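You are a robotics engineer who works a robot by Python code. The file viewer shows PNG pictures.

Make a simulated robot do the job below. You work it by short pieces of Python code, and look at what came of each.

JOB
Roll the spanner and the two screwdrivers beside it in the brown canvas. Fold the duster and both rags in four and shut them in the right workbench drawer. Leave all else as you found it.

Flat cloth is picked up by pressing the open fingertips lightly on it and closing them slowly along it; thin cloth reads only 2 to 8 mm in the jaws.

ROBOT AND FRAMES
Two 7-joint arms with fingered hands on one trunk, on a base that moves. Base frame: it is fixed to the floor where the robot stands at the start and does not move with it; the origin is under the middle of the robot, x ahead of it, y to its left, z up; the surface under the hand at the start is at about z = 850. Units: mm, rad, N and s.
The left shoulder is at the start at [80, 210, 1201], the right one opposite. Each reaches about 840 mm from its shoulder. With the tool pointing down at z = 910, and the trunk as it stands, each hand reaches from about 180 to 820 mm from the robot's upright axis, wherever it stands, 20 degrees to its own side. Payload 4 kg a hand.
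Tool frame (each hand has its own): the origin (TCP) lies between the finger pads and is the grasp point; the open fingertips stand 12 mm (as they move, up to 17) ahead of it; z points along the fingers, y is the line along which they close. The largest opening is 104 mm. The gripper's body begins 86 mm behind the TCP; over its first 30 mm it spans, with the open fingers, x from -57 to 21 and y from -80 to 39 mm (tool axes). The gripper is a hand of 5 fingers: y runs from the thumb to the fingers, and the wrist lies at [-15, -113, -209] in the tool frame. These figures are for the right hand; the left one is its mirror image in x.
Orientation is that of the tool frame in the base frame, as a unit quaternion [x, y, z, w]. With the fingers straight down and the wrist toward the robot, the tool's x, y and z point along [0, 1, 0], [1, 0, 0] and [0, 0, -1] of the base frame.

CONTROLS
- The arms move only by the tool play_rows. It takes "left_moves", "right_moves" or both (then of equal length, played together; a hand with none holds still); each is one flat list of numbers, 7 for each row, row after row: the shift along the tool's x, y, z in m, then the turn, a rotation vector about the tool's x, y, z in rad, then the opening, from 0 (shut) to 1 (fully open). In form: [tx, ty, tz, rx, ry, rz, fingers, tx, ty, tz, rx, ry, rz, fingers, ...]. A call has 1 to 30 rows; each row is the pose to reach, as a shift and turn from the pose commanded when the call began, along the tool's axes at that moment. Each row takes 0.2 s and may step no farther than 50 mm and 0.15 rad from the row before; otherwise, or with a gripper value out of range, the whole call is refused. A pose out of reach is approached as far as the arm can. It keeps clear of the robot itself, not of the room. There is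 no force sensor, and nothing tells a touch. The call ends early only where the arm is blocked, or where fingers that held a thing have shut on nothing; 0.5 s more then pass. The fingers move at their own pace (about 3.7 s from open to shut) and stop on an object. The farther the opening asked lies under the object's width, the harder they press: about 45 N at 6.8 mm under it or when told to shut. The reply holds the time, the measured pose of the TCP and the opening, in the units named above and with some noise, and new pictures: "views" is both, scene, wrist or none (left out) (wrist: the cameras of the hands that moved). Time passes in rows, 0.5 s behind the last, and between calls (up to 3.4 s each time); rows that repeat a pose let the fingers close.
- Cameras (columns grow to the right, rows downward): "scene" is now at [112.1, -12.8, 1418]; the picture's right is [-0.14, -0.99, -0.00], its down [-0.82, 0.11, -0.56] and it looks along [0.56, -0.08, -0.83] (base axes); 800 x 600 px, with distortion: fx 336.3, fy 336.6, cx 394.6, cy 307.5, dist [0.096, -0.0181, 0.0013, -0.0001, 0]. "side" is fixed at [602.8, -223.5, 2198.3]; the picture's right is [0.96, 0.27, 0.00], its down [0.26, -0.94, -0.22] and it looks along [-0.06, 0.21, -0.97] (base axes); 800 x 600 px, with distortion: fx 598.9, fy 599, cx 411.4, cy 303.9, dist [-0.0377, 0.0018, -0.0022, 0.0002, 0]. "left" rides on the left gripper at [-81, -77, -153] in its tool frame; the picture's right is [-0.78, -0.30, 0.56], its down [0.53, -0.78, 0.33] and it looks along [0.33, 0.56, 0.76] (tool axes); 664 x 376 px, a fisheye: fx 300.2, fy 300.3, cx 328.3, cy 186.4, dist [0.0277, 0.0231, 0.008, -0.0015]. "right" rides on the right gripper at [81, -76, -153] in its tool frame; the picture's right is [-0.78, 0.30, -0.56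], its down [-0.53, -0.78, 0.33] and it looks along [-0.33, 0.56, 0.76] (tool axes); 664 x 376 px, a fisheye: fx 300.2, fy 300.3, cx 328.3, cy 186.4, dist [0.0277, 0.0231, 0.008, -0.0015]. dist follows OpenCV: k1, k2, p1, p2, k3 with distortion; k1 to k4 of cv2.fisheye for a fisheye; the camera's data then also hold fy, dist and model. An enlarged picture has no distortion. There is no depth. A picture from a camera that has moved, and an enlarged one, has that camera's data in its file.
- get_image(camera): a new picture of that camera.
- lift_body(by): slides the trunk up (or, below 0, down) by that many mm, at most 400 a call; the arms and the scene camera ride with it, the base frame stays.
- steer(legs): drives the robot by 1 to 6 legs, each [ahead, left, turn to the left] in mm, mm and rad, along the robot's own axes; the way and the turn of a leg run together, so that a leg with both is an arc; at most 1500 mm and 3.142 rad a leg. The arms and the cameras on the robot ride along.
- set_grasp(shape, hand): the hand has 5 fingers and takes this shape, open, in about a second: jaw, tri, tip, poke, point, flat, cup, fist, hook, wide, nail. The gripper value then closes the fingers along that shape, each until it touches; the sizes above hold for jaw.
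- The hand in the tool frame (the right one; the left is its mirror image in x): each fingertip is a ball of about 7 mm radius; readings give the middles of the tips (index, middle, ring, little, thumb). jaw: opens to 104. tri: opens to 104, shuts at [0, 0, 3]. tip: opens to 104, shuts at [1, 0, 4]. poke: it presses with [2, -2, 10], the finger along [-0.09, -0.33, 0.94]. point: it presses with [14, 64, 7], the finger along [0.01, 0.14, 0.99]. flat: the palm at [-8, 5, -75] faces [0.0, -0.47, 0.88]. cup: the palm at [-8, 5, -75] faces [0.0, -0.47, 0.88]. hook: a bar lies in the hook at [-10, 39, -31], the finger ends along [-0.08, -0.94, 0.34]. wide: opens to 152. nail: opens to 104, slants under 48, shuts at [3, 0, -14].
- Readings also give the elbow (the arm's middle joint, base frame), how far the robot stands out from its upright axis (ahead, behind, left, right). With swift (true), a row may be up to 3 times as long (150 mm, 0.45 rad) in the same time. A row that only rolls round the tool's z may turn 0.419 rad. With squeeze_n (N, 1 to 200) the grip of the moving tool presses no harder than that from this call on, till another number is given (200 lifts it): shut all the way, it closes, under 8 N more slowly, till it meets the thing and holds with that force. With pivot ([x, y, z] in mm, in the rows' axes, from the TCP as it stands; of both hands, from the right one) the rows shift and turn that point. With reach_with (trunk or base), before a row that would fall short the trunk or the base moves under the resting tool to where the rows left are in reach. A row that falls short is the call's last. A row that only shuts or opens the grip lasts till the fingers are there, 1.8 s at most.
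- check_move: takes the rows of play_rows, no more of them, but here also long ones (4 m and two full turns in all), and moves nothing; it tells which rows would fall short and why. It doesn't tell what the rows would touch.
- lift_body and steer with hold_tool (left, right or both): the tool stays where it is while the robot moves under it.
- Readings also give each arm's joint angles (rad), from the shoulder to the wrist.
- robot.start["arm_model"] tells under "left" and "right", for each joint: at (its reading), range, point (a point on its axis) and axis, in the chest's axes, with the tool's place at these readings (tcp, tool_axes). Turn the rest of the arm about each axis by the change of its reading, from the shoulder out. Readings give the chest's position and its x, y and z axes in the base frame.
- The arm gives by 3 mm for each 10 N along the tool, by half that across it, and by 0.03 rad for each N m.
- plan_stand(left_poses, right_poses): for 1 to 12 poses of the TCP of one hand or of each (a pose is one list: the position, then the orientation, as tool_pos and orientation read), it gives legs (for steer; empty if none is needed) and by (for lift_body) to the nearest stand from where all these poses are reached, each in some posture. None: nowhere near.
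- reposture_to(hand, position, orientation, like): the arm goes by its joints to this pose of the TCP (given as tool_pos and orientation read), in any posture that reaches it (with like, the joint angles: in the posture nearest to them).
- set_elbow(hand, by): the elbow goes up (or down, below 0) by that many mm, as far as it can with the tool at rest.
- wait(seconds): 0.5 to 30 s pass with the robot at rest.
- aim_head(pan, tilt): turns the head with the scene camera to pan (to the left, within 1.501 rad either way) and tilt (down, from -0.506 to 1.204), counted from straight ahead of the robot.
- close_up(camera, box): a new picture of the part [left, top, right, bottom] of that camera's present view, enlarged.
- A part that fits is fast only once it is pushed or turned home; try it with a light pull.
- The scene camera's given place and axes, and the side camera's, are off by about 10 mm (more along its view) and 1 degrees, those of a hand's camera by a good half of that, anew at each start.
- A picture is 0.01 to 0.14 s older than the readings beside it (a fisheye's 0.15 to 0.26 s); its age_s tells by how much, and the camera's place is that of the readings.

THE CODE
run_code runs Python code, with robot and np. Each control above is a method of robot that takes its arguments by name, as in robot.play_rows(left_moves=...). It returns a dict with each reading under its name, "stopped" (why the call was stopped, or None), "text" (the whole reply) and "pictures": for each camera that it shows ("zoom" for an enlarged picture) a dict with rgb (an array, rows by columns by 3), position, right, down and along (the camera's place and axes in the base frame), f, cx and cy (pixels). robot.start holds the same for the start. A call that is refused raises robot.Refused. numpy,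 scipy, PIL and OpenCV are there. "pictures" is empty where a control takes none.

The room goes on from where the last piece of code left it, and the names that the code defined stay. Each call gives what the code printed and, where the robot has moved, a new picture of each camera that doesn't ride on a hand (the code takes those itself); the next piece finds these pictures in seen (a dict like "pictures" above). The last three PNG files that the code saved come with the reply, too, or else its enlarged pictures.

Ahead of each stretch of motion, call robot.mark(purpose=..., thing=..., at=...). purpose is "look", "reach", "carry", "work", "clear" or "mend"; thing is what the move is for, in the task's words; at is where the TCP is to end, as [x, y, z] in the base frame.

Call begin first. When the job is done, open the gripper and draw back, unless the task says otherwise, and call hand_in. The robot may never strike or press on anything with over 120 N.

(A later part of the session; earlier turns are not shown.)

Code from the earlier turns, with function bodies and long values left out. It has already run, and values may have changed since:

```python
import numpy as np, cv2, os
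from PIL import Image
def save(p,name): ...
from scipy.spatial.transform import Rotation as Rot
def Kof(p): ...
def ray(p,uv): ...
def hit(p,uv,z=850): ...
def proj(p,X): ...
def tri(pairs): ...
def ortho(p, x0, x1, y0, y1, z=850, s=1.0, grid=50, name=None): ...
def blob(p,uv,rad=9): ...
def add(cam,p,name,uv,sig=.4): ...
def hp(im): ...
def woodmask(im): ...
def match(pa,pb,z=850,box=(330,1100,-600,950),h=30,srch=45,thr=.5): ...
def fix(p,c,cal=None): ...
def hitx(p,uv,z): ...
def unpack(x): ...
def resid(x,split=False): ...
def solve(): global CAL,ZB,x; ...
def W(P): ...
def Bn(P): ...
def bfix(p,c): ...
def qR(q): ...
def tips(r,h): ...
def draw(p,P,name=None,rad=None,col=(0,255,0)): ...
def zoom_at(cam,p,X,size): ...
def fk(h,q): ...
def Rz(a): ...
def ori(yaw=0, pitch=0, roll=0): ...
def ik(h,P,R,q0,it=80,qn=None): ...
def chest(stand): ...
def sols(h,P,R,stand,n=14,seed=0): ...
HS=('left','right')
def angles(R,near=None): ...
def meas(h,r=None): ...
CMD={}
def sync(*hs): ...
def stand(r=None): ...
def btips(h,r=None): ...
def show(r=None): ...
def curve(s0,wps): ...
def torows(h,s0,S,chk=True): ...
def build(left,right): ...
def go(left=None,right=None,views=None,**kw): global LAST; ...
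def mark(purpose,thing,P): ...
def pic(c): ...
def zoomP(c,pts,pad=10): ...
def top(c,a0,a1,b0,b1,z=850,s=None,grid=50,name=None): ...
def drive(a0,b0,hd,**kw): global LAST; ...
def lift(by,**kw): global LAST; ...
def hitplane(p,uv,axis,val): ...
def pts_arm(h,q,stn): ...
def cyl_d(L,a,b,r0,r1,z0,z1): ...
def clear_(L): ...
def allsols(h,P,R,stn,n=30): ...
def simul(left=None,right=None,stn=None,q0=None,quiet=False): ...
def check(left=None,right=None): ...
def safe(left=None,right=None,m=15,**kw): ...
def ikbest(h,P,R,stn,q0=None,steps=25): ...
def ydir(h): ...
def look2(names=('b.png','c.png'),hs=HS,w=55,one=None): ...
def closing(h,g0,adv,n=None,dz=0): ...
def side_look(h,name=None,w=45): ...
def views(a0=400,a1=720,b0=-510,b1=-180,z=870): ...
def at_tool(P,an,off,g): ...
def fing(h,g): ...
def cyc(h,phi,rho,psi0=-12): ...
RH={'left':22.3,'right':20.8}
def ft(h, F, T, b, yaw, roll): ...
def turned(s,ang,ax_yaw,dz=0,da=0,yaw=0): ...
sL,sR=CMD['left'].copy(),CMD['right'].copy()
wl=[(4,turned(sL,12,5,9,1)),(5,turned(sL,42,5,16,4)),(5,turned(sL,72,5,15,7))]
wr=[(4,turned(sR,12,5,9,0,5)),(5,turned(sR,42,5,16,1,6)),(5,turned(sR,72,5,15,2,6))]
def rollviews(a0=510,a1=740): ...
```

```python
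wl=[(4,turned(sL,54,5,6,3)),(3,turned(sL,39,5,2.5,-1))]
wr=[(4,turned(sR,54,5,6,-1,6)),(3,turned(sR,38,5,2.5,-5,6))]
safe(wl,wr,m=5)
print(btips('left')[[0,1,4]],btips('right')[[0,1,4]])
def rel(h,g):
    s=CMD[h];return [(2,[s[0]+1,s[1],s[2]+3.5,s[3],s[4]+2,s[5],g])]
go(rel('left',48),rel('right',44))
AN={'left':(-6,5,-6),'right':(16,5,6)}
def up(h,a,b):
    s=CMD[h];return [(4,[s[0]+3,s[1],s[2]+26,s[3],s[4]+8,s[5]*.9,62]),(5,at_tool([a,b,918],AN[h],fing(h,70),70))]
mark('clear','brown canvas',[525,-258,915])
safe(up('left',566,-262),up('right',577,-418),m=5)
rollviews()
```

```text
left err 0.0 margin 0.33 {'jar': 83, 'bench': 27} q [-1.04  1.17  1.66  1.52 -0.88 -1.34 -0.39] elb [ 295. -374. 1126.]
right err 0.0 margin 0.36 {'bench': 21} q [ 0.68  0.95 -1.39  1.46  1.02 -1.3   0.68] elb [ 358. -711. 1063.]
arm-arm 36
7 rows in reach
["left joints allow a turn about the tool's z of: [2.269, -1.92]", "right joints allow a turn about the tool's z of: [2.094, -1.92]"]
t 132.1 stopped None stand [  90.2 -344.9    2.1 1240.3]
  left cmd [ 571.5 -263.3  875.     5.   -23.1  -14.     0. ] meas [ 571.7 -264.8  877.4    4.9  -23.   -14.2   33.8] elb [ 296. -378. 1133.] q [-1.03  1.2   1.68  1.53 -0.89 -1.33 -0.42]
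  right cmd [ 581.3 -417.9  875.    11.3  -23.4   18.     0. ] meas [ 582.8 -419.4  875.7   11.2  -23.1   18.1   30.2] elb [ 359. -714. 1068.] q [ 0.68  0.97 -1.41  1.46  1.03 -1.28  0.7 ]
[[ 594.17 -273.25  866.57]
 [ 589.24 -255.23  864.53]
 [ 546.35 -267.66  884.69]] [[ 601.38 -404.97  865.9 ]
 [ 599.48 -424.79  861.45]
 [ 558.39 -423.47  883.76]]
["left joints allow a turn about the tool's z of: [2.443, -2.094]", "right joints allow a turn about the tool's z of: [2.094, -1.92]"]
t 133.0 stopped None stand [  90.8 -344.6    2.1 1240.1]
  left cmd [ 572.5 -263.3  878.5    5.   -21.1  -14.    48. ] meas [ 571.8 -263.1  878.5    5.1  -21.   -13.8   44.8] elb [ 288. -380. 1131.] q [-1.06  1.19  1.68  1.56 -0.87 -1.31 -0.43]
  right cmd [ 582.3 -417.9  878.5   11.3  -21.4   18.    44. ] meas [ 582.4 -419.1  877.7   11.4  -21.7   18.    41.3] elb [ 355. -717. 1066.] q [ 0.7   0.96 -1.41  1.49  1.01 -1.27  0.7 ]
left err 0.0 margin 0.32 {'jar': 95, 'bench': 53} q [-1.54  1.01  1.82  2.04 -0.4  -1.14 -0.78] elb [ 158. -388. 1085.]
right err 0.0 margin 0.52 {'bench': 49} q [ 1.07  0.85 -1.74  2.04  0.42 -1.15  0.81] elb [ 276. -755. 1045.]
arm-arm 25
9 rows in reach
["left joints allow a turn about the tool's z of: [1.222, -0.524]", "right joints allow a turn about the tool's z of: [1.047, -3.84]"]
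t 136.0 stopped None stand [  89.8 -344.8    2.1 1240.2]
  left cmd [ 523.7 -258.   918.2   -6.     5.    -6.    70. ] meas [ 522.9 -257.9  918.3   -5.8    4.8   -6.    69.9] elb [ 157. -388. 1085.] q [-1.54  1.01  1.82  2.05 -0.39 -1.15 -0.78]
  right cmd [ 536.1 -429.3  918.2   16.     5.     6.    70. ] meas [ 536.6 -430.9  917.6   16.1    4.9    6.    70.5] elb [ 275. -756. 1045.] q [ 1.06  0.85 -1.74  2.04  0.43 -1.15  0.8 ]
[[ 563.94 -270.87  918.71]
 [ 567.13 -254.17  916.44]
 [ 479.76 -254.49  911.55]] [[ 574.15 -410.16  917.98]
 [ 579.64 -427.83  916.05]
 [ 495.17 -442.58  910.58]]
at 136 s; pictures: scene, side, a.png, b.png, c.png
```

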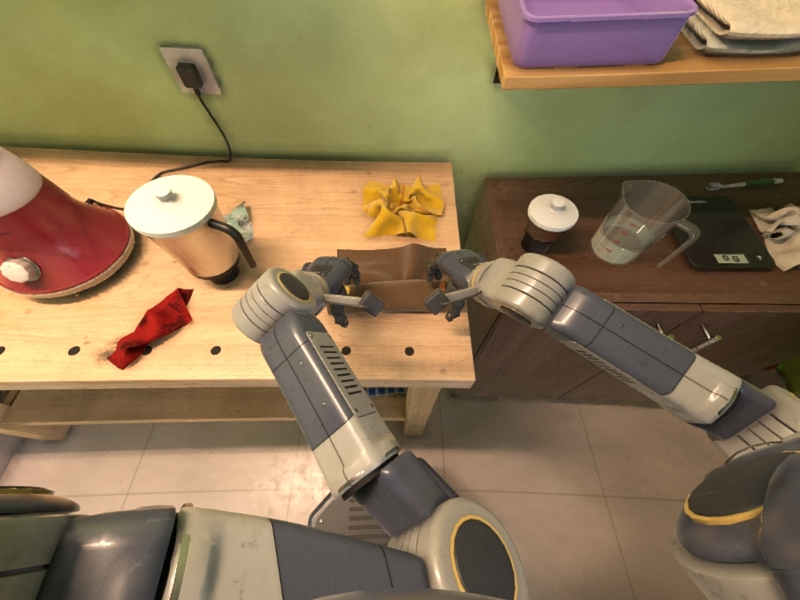

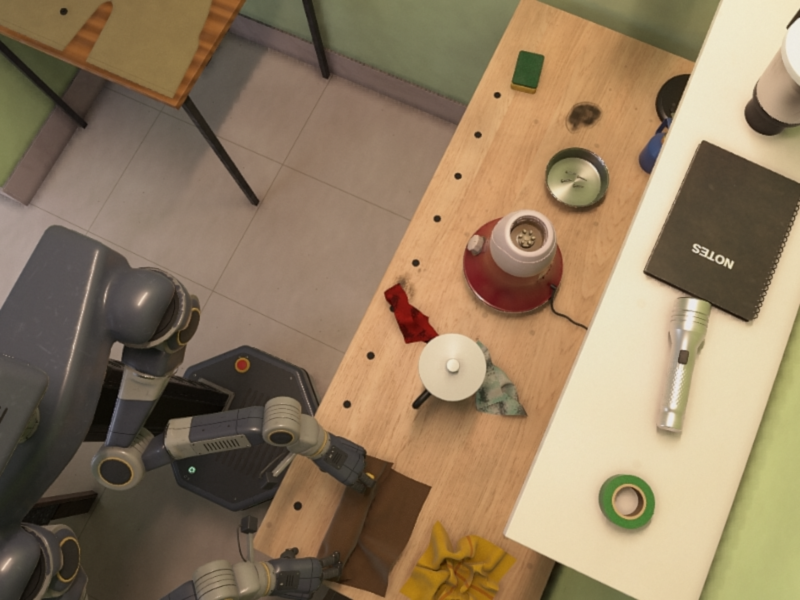

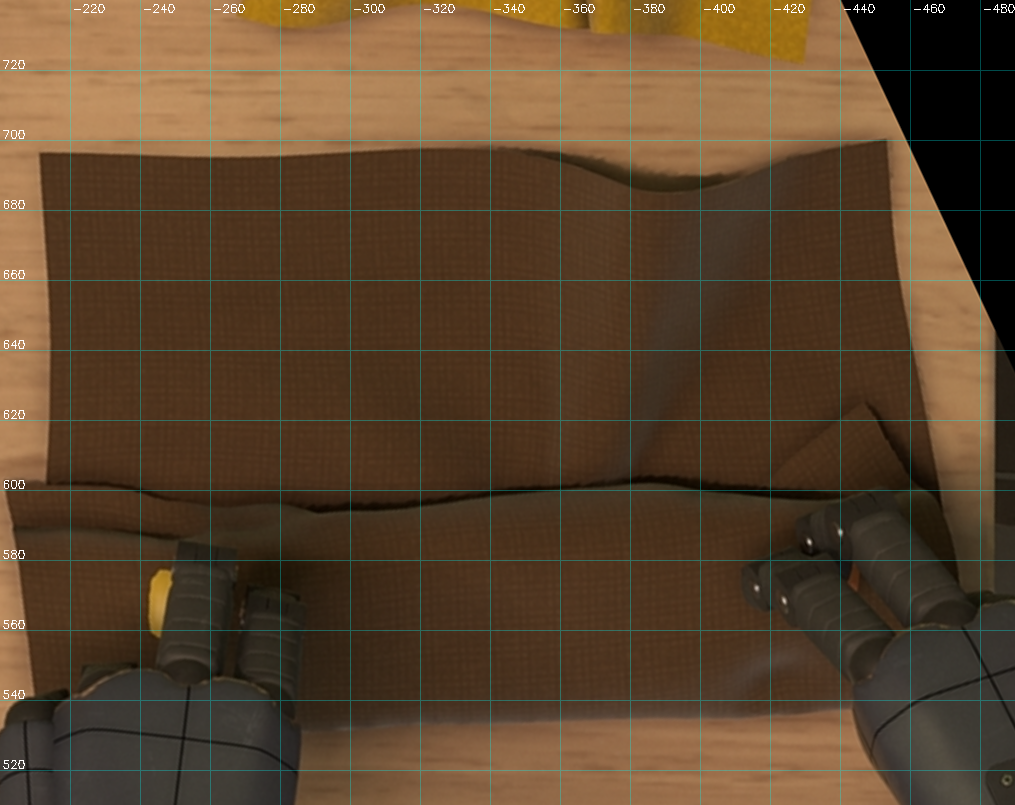

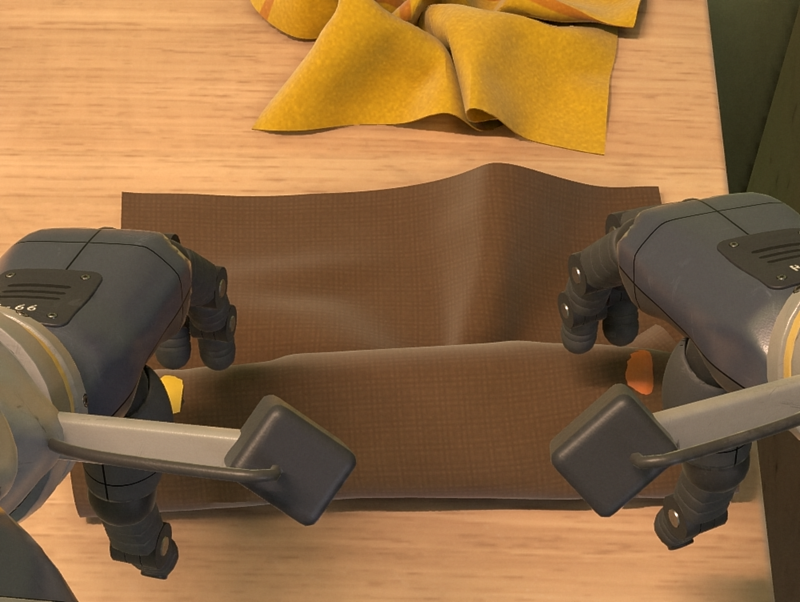

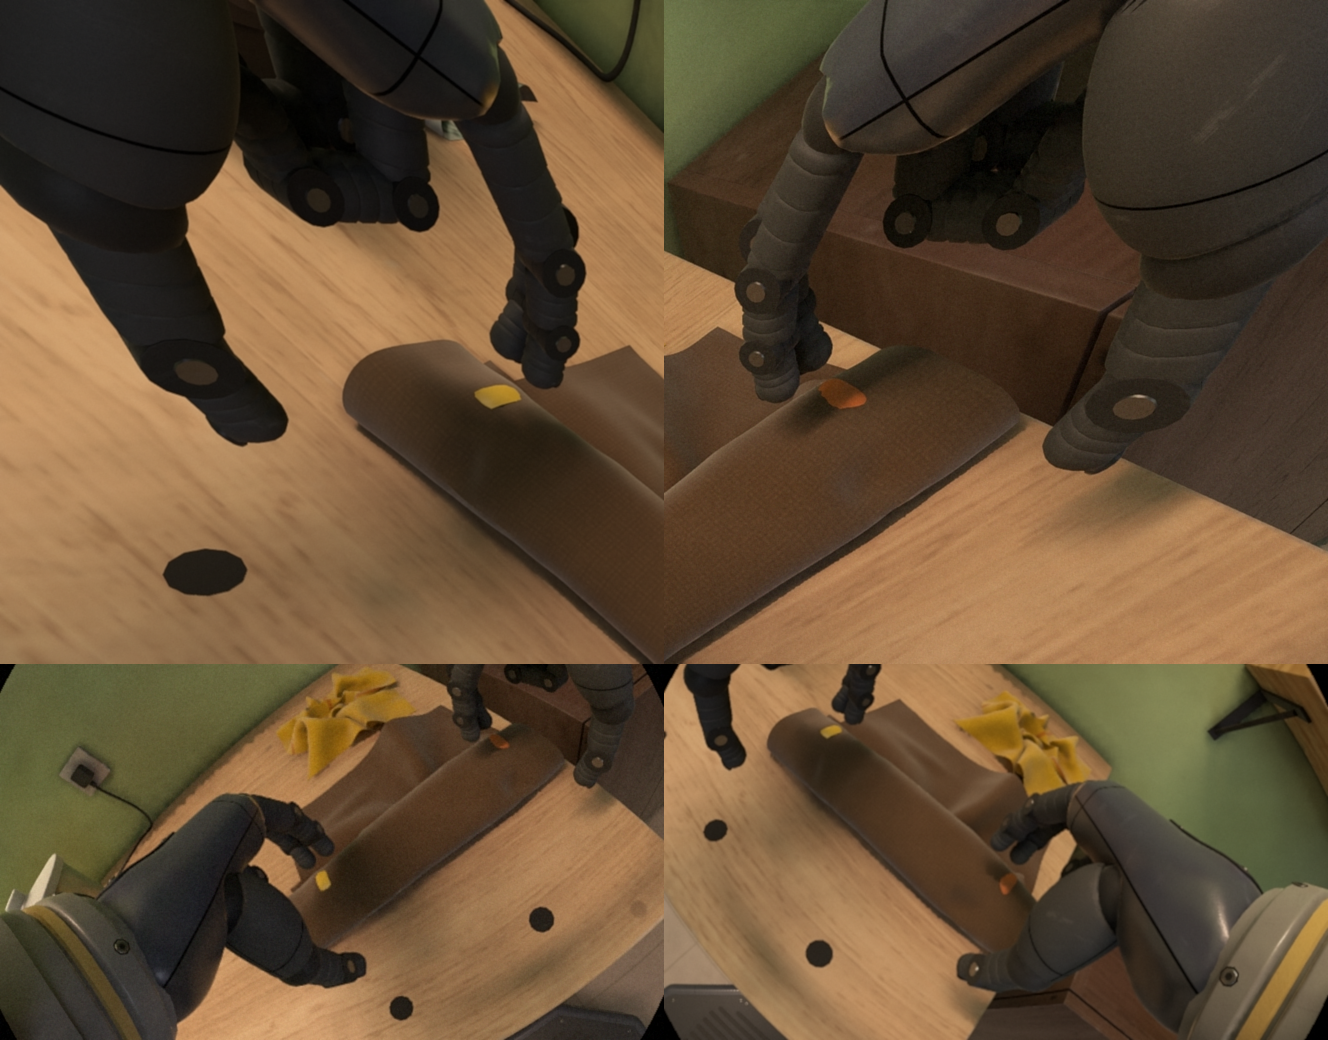

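```python
def patch(c,col,P,w=40):
    z=zoomP(c,[np.array(P)+[i,j,k] for i in(-w,w) for j in(-w,w) for k in(-15,15)],2)
    hsv=cv2.cvtColor(z['rgb'],cv2.COLOR_RGB2HSV).astype(int)
    if col=='y': m=(hsv[...,0]>=19)&(hsv[...,0]<=30)&(hsv[...,1]>165)&(hsv[...,2]>60)
    else: m=(hsv[...,0]<=12)&(hsv[...,1]>175)&(hsv[...,2]>80)
    n,lab,stt,cen=cv2.connectedComponentsWithStats(m.astype(np.uint8))
    if n<2: return None
    i=1+np.argmax(stt[1:,4]);return z,cen[i],stt[i,4]
for col,P in(('y',[568,-246,885]),('o',[573,-440,885])):
    o=[patch(c,col,P) for c in('left','right')];print(col,[(x[1].round(),x[2]) if x else None for x in o])
    if all(o): print(tri([(x[0],x[1]) for x in o]))
top('side',520,640,-480,-200,z=860,s=4.5,grid=0,name='a.png');
im=np.array(Image.open('a.png')).astype(float);Image.fromarray(np.clip((im/255)**.8*420,0,255).astype(np.uint8)).save('a.png')
```

```text
y [(array([324., 323.]), np.int32(3793)), (array([392., 366.]), np.int32(2222))]
(array([ 567.3, -247.9,  883.9]), [0.2, 0.2])
o [(array([261., 368.]), np.int32(839)), (array([352., 312.]), np.int32(1311))]
(array([ 574.4, -439.8,  882.3]), [0.1, 0.1])
at 136 s; pictures: a.png
```

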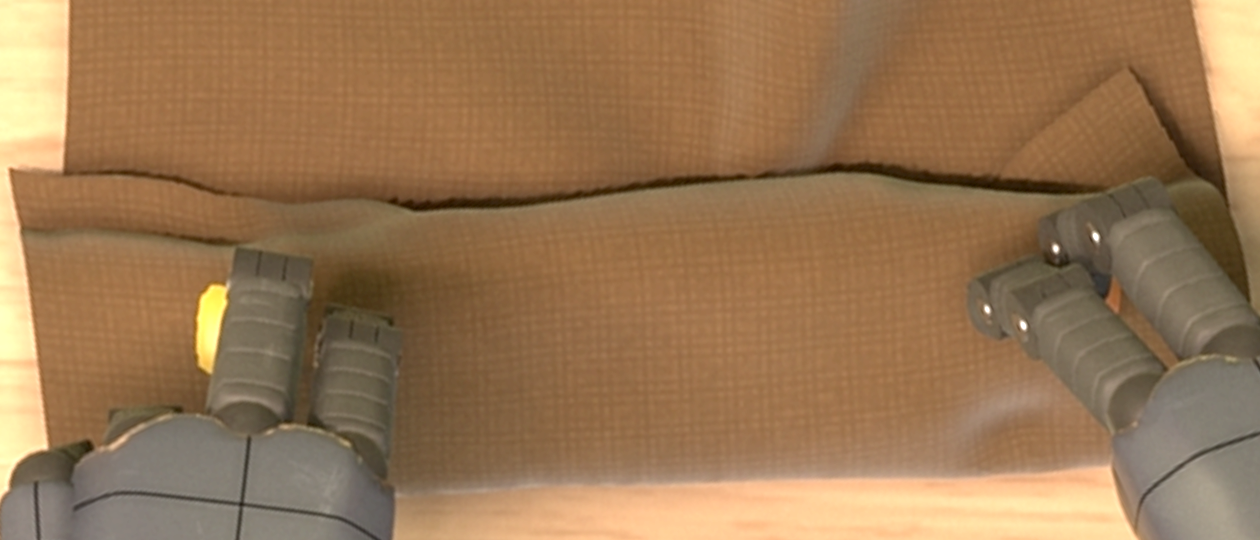

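```python
AN={'left':(-9,8,-3),'right':(16,8,3)};A0={'left':568,'right':576.5};BF={'left':-265,'right':-417};RH={'left':21.8,'right':20.4}
def cyc(h,phi,rho,psi0=-36,zc=868,g=70):
    psi=np.radians(psi0+.65*phi)
    return at_tool([A0[h]+16.5*np.radians(phi)+rho*np.sin(psi),BF[h],zc+rho*np.cos(psi)],AN[h],fing(h,g),g)
def stroke(h,zc=868,end=126):
    return [(4,cyc(h,0,36,zc=zc)),(2,cyc(h,4,RH[h]+.5,zc=zc))]+[(2,cyc(h,p_,RH[h],zc=zc)) for p_ in np.linspace(24,end,6)]
mark('work','brown canvas',cyc('left',126,22))
safe(stroke('left'),stroke('right'),m=5)
rollviews()
```

```text
left err 0.0 margin 0.16 {'jar': 109, 'bench': 71} q [-1.41  0.91  1.77  1.81 -0.3  -1.01 -0.82] elb [ 187. -369. 1059.]
right err 0.0 margin 0.48 {'bench': 70} q [ 0.97  0.82 -1.73  1.83  0.32 -1.    0.8 ] elb [ 291. -740. 1038.]
arm-arm 21
18 rows in reach
["left joints allow a turn about the tool's z of: [1.745, -0.698]", "right joints allow a turn about the tool's z of: [1.396, -0.698]"]
t 140.1 stopped None stand [  88.1 -344.8    2.1 1241. ]
  left cmd [ 577.9 -259.   881.1   -9.     8.    -3.    70. ] meas [ 576.8 -259.2  884.3   -8.8    8.5   -3.1   69.4] elb [ 183. -368. 1057.] q [-1.43  0.9   1.77  1.83 -0.29 -1.01 -0.81]
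  right cmd [ 586.5 -428.1  880.1   16.     8.     3.    70. ] meas [ 586.8 -428.8  881.9   16.     8.1    3.2   70.5] elb [ 291. -740. 1038.] q [ 0.96  0.82 -1.72  1.83  0.32 -1.    0.8 ]
[[ 617.   -274.18  887.03]
 [ 621.12 -257.57  885.72]
 [ 534.41 -253.4   874.69]] [[ 624.41 -408.33  884.1 ]
 [ 629.85 -426.09  883.12]
 [ 545.8  -440.45  872.52]]
at 140 s; pictures: scene, side, a.png, b.png, c.png
```

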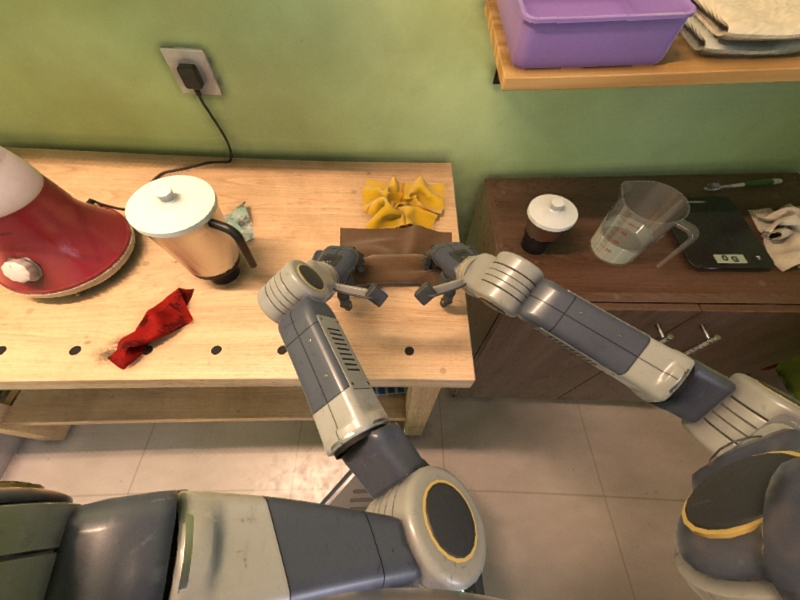

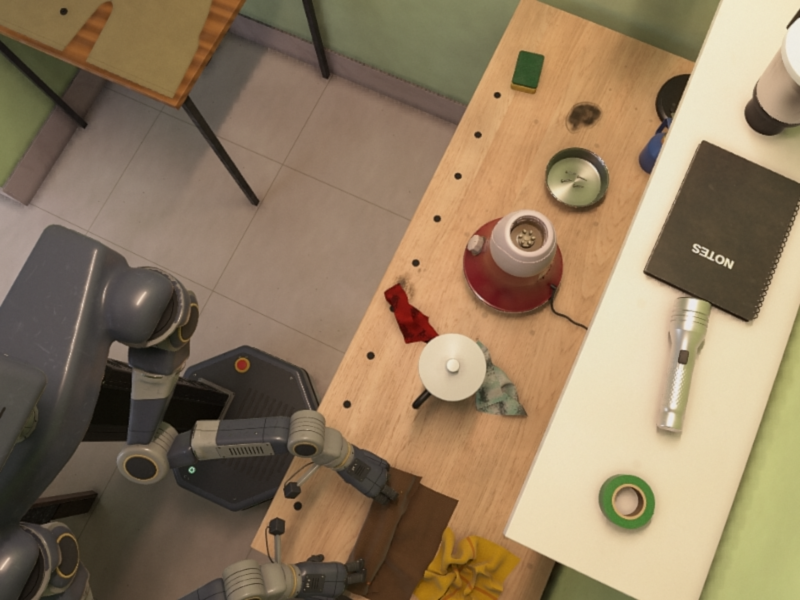

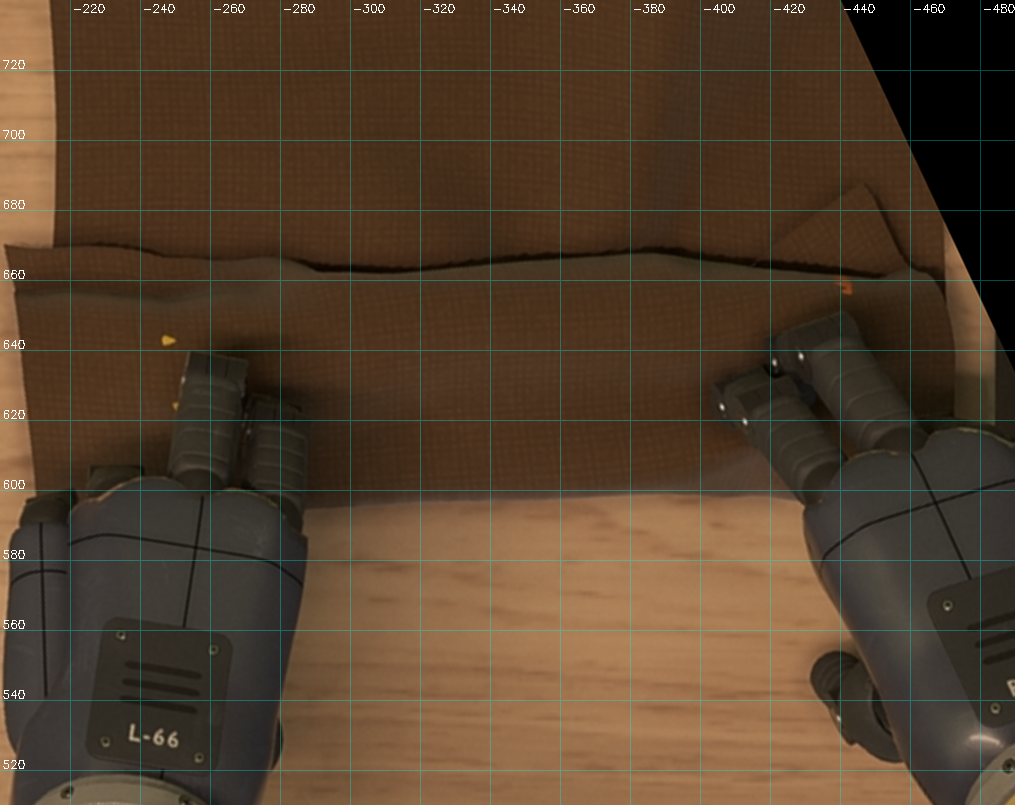

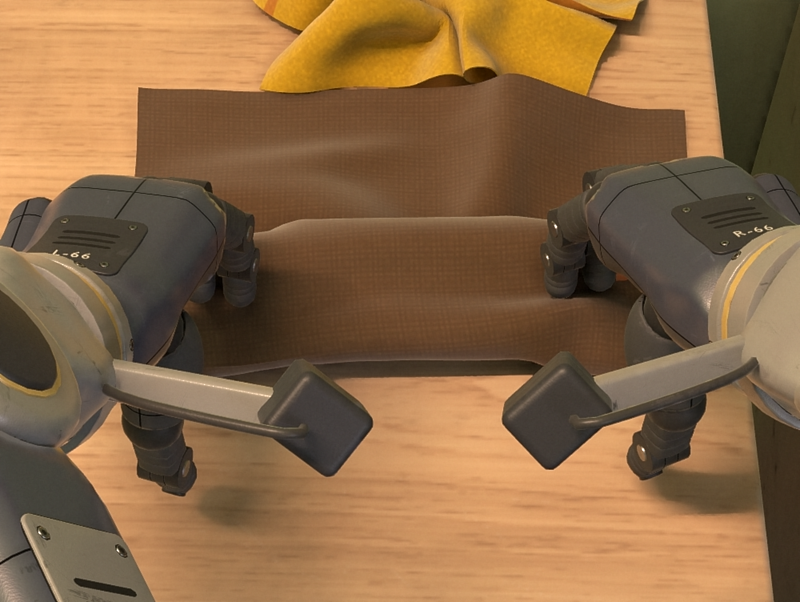

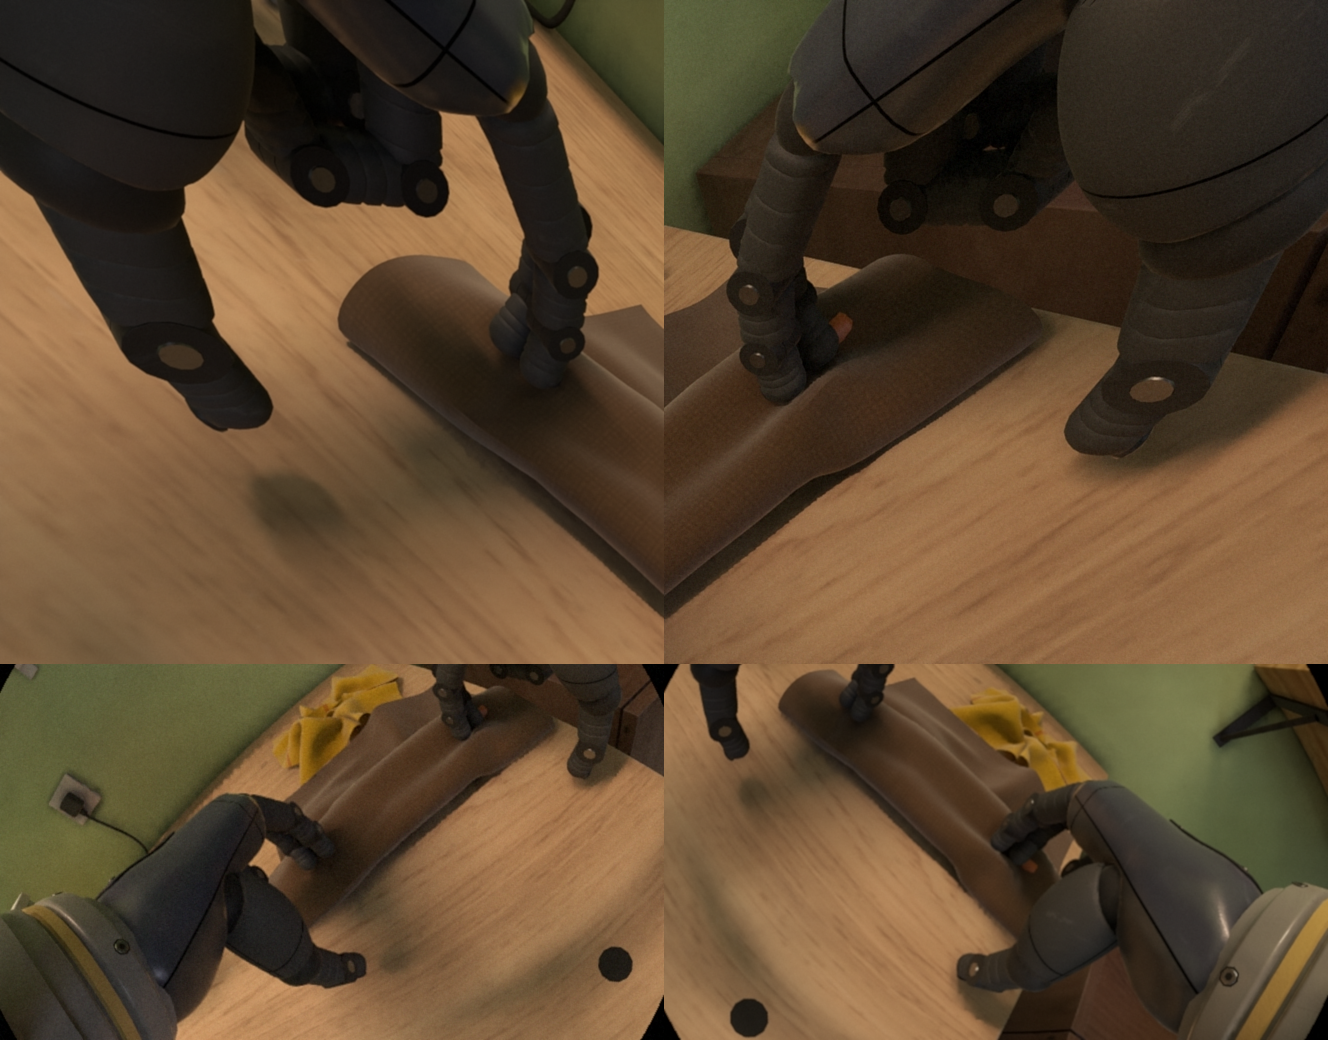

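```python
A0={'left':633.5,'right':644};RH={'left':21.2,'right':19.8}
def fpos(h,a,z,g=70): return at_tool([a,BF[h],z],AN[h],fing(h,g),g)
def stroke2(h,zc=868,end=84,psi0=-4,pre=None):
    p=np.radians(psi0);a=A0[h]+RH[h]*np.sin(p)
    return (pre or [])+[(3,fpos(h,a,zc+33)),(2,cyc(h,0,RH[h],psi0,zc))]+[(2,cyc(h,p_,RH[h],psi0,zc)) for p_ in np.linspace(0,end,6)[1:]]
mark('mend','brown canvas',cyc('left',84,22,-4))
safe(stroke2('left',pre=[(2,fpos('left',618,897))]),stroke2('right',pre=[(2,fpos('right',626,895))]),m=5)
rollviews(560,800)
```

```text
left err 0.0 margin 0.46 {'jar': 99, 'bench': 69} q [-1.2   0.94  1.63  1.61 -0.37 -0.97 -0.8 ] elb [ 236. -361. 1065.]
right err 0.0 margin 0.72 {'bench': 68} q [ 0.81  0.89 -1.6   1.61  0.44 -0.91  0.74] elb [ 328. -728. 1055.]
arm-arm 21
17 rows in reach
["left joints allow a turn about the tool's z of: [2.967, -0.698]", "right joints allow a turn about the tool's z of: [2.793, -0.524]"]
t 144.3 stopped None stand [  90.5 -344.7    2.1 1240.3]
  left cmd [ 632.1 -259.   879.4   -9.     8.    -3.    70. ] meas [ 631.5 -259.1  879.5   -8.8    7.9   -3.1   70.5] elb [ 235. -364. 1066.] q [-1.21  0.95  1.64  1.63 -0.36 -0.98 -0.81]
  right cmd [ 642.5 -428.1  878.5   16.     8.     3.    70. ] meas [ 642.6 -428.8  879.    15.9    8.     3.1   68.9] elb [ 326. -728. 1052.] q [ 0.81  0.89 -1.59  1.63  0.43 -0.92  0.74]
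[[ 670.58 -273.17  881.72]
 [ 674.39 -257.47  881.35]
 [ 589.03 -253.28  870.39]] [[ 679.2  -409.6   881.1 ]
 [ 685.62 -426.14  880.17]
 [ 601.55 -440.39  869.68]]
at 144 s; pictures: scene, side, a.png, b.png, c.png
```

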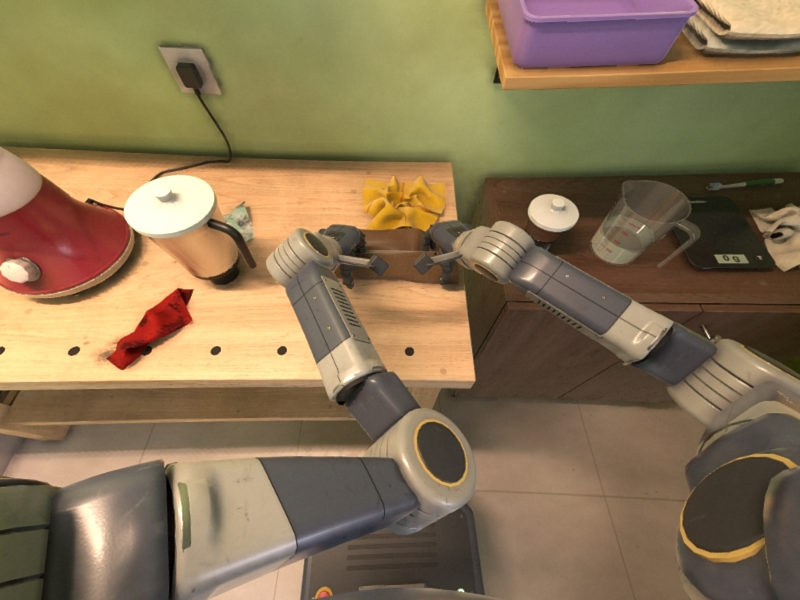

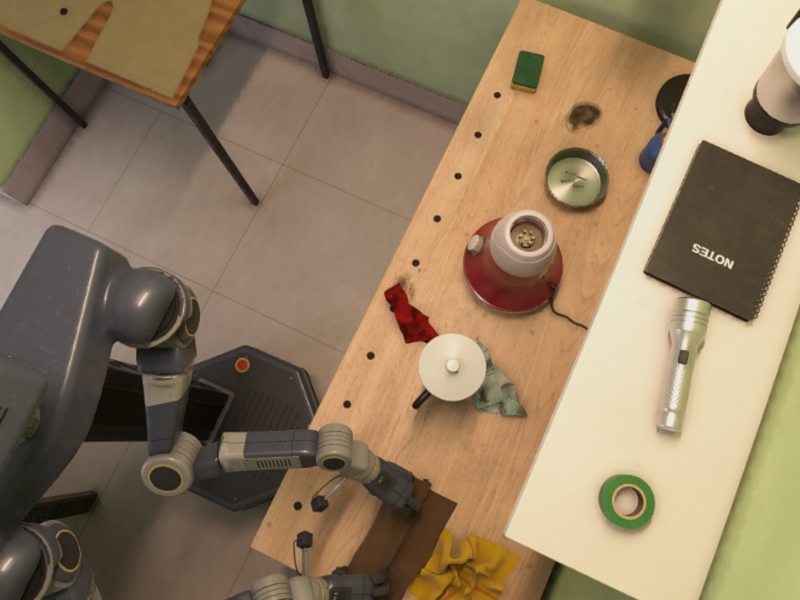

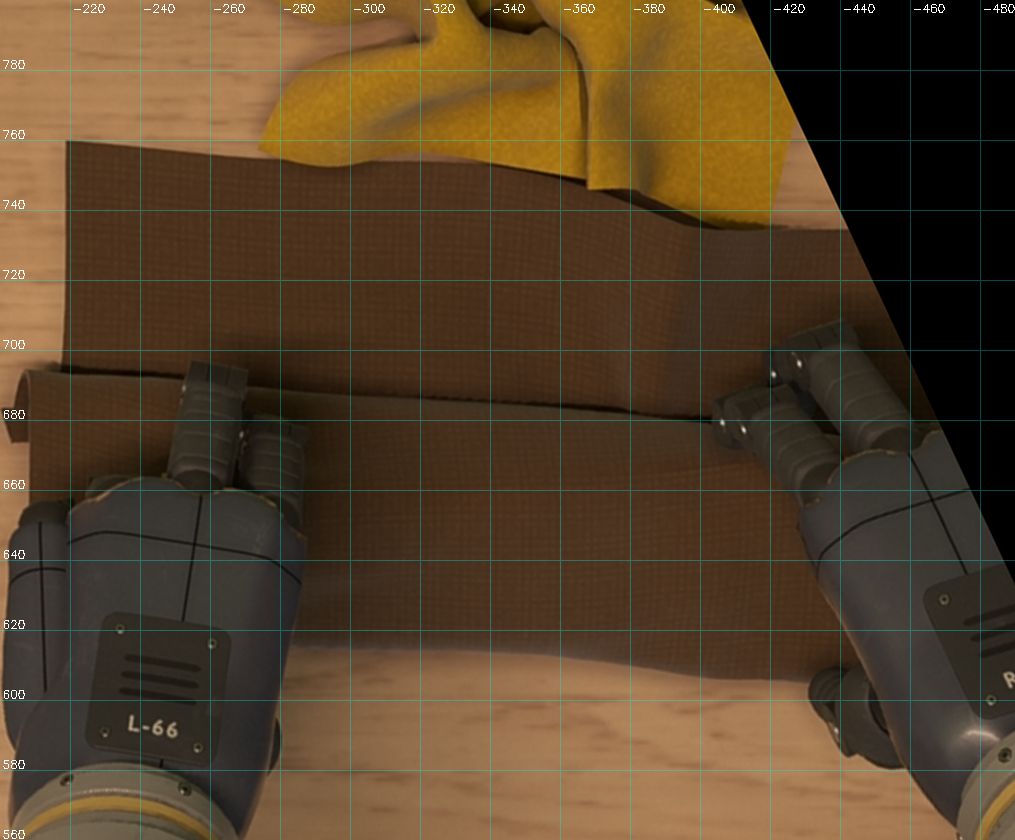

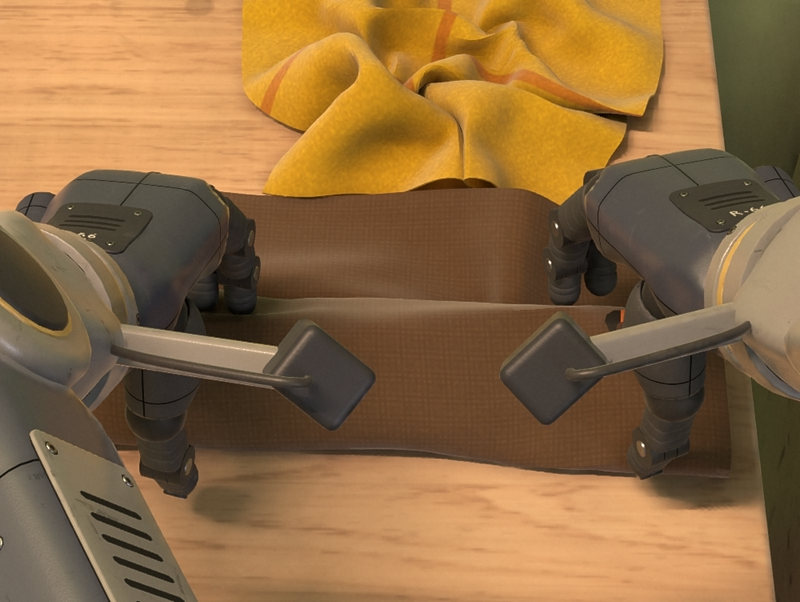

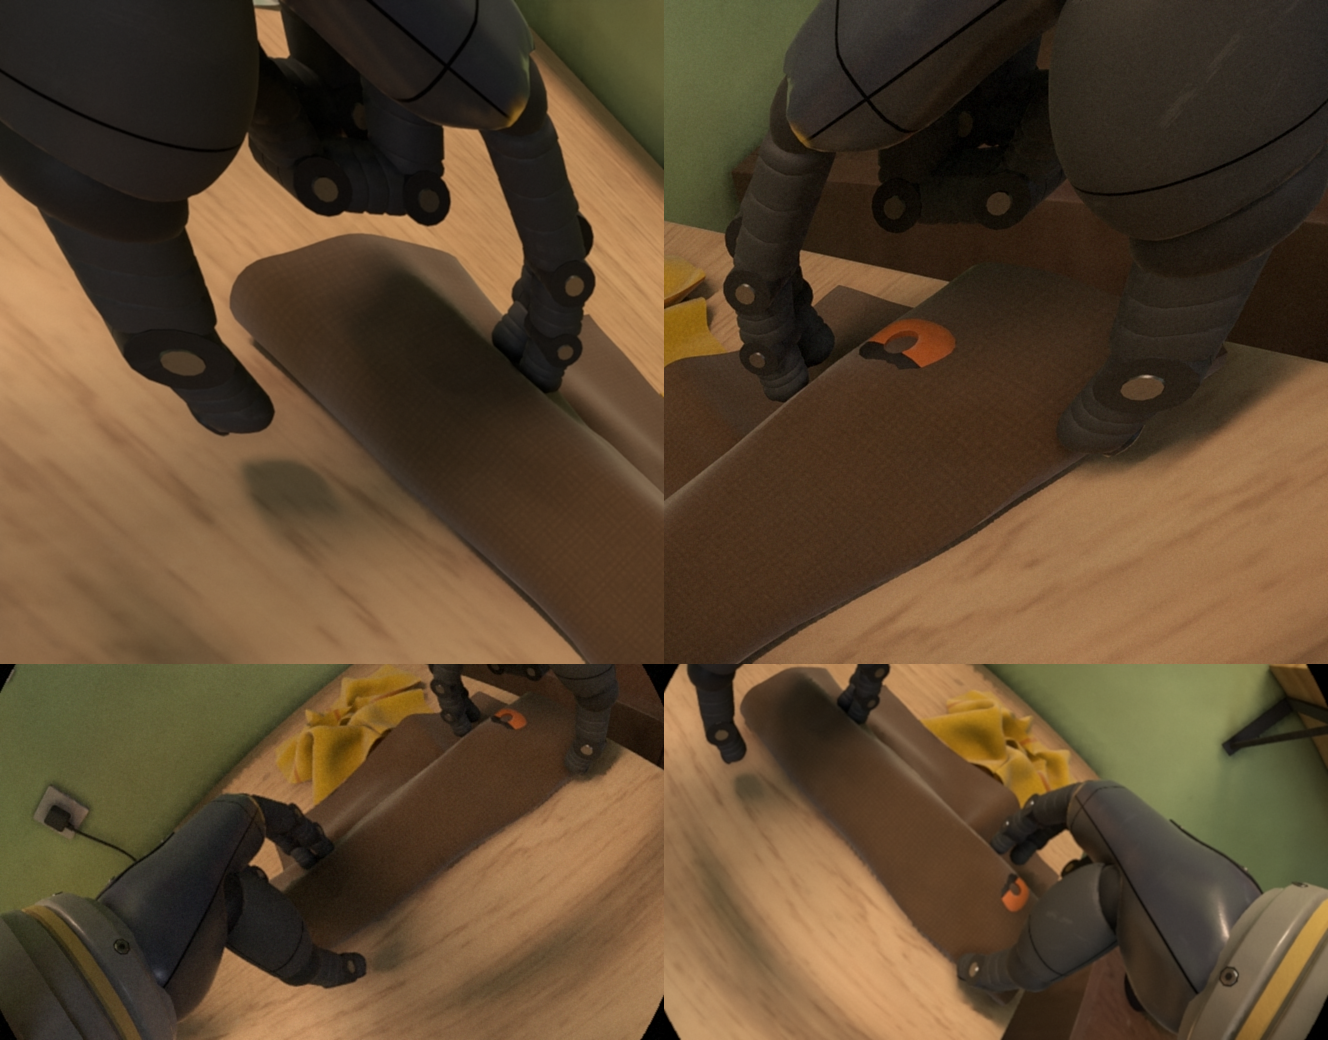

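```python
def fp(h,a,z,pitch,g=70,b=None,yaw=None,roll=None):
    an=(AN[h][0] if yaw is None else yaw,pitch,AN[h][2] if roll is None else roll)
    return at_tool([a,BF[h] if b is None else b,z],an,fing(h,g),g)
wl=[(3,fp('left',694,890,0,76)),(3,fp('left',709,874,-12,84)),(2,fp('left',705,861,-18,84)),(4,fp('left',672,861,-18,84)),(8,fp('left',570,861,-18,84))]
wr=[(3,fp('right',692,886,0,76)),(3,fp('right',702,874,-12,84)),(2,fp('right',699,861,-18,84)),(4,fp('right',670,861,-18,84)),(8,fp('right',570,861,-18,84))]
mark('work','brown canvas',wl[-1][1])
safe(wl,wr,m=5)
rollviews(470,720)
```

```text
left err 0.0 margin 0.61 {'jar': 98, 'bench': 58} q [-1.26  1.07  1.63  1.71 -0.83 -1.35 -0.66] elb [ 231. -385. 1098.]
right err 0.0 margin 0.64 {'bench': 58} q [ 0.75  1.01 -1.61  1.76  0.81 -1.37  0.8 ] elb [ 355. -732. 1082.]
arm-arm -8
20 rows in reach
Traceback (most recent call last):
  File "code63", line 8, in <module>
    safe(wl,wr,m=5)
    ~~~~^^^^^^^^^^^
  File "code38", line 25, in safe
    raise RuntimeError('not played: clearance %d reach %s'%(c,ok))
RuntimeError: not played: clearance -8 reach True
at 144 s; pictures: scene, side
```

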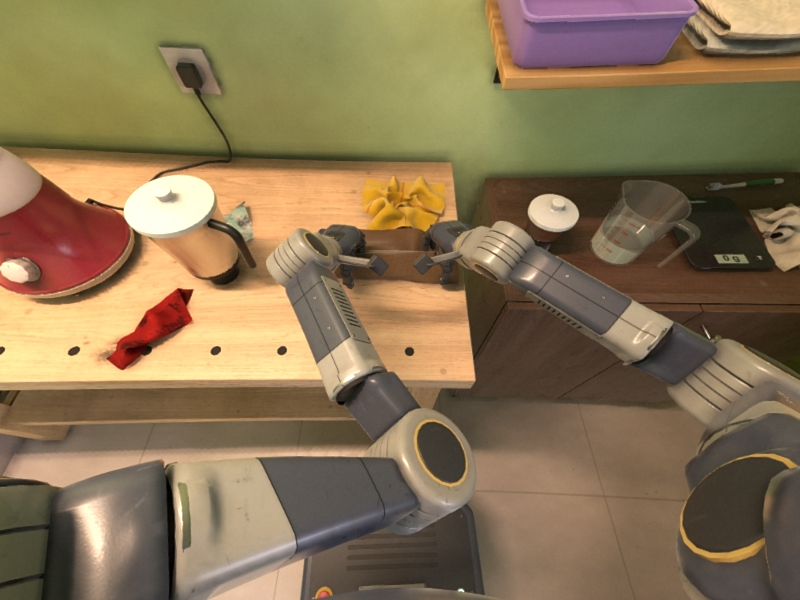

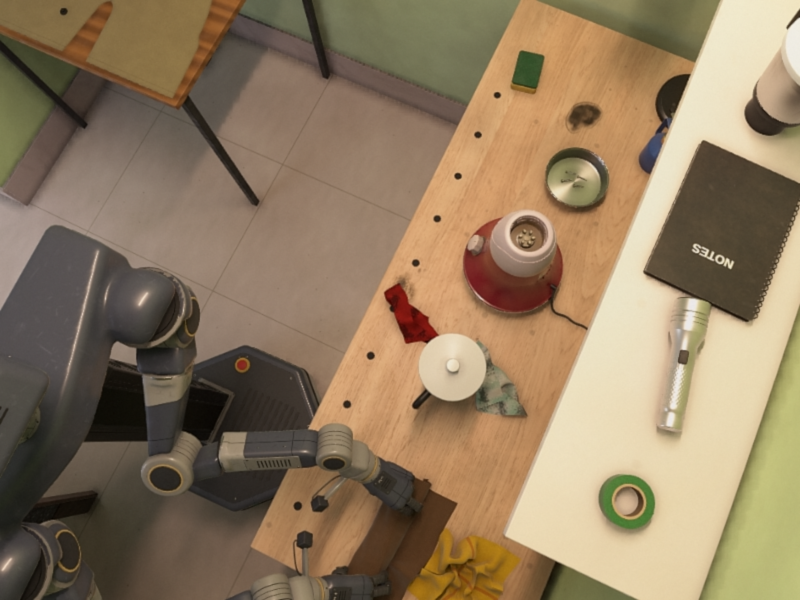

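```python
BF={'left':-259,'right':-421};AN={'left':(-6,8,-9),'right':(6,8,9)}
wl=[(3,fp('left',694,891,0,76)),(3,fp('left',709,875,-12,84)),(2,fp('left',705,862,-18,84)),(4,fp('left',672,862,-18,84)),(8,fp('left',570,862,-18,84))]
wr=[(3,fp('right',692,887,0,76)),(3,fp('right',702,875,-12,84)),(2,fp('right',699,862,-18,84)),(4,fp('right',670,862,-18,84)),(8,fp('right',570,862,-18,84))]
safe(wl,wr,m=10)
rollviews(470,720)
```

```text
left err 0.0 margin 0.61 {'jar': 83, 'bench': 55} q [-1.21  1.08  1.66  1.74 -0.76 -1.39 -0.65] elb [ 245. -383. 1102.]
right err 0.0 margin 0.6 {'bench': 55} q [ 0.81  0.89 -1.56  1.79  0.74 -1.4   0.93] elb [ 329. -728. 1053.]
arm-arm 16
20 rows in reach
["left joints allow a turn about the tool's z of: [2.793, -2.793]", "right joints allow a turn about the tool's z of: [2.443, -3.316]"]
t 148.8 stopped None stand [  90.5 -344.8    2.1 1240.7]
  left cmd [ 524.5 -254.4  880.9   -6.   -18.    -9.    84. ] meas [ 523.7 -254.6  881.4   -6.   -18.2   -9.    85.6] elb [ 243. -383. 1099.] q [-1.21  1.07  1.66  1.75 -0.75 -1.41 -0.65]
  right cmd [ 524.5 -425.6  880.9    6.   -18.     9.    84. ] meas [ 524.3 -426.4  880.2    6.   -18.1    9.2   84.5] elb [ 328. -730. 1054.] q [ 0.81  0.9  -1.56  1.8   0.74 -1.4   0.94]
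[[ 569.58 -268.48  862.91]
 [ 568.93 -251.04  861.48]
 [ 476.04 -249.69  894.14]] [[ 569.69 -411.38  862.27]
 [ 570.27 -430.2   860.29]
 [ 475.84 -430.88  892.7 ]]
at 149 s; pictures: scene, side, a.png, b.png, c.png
```

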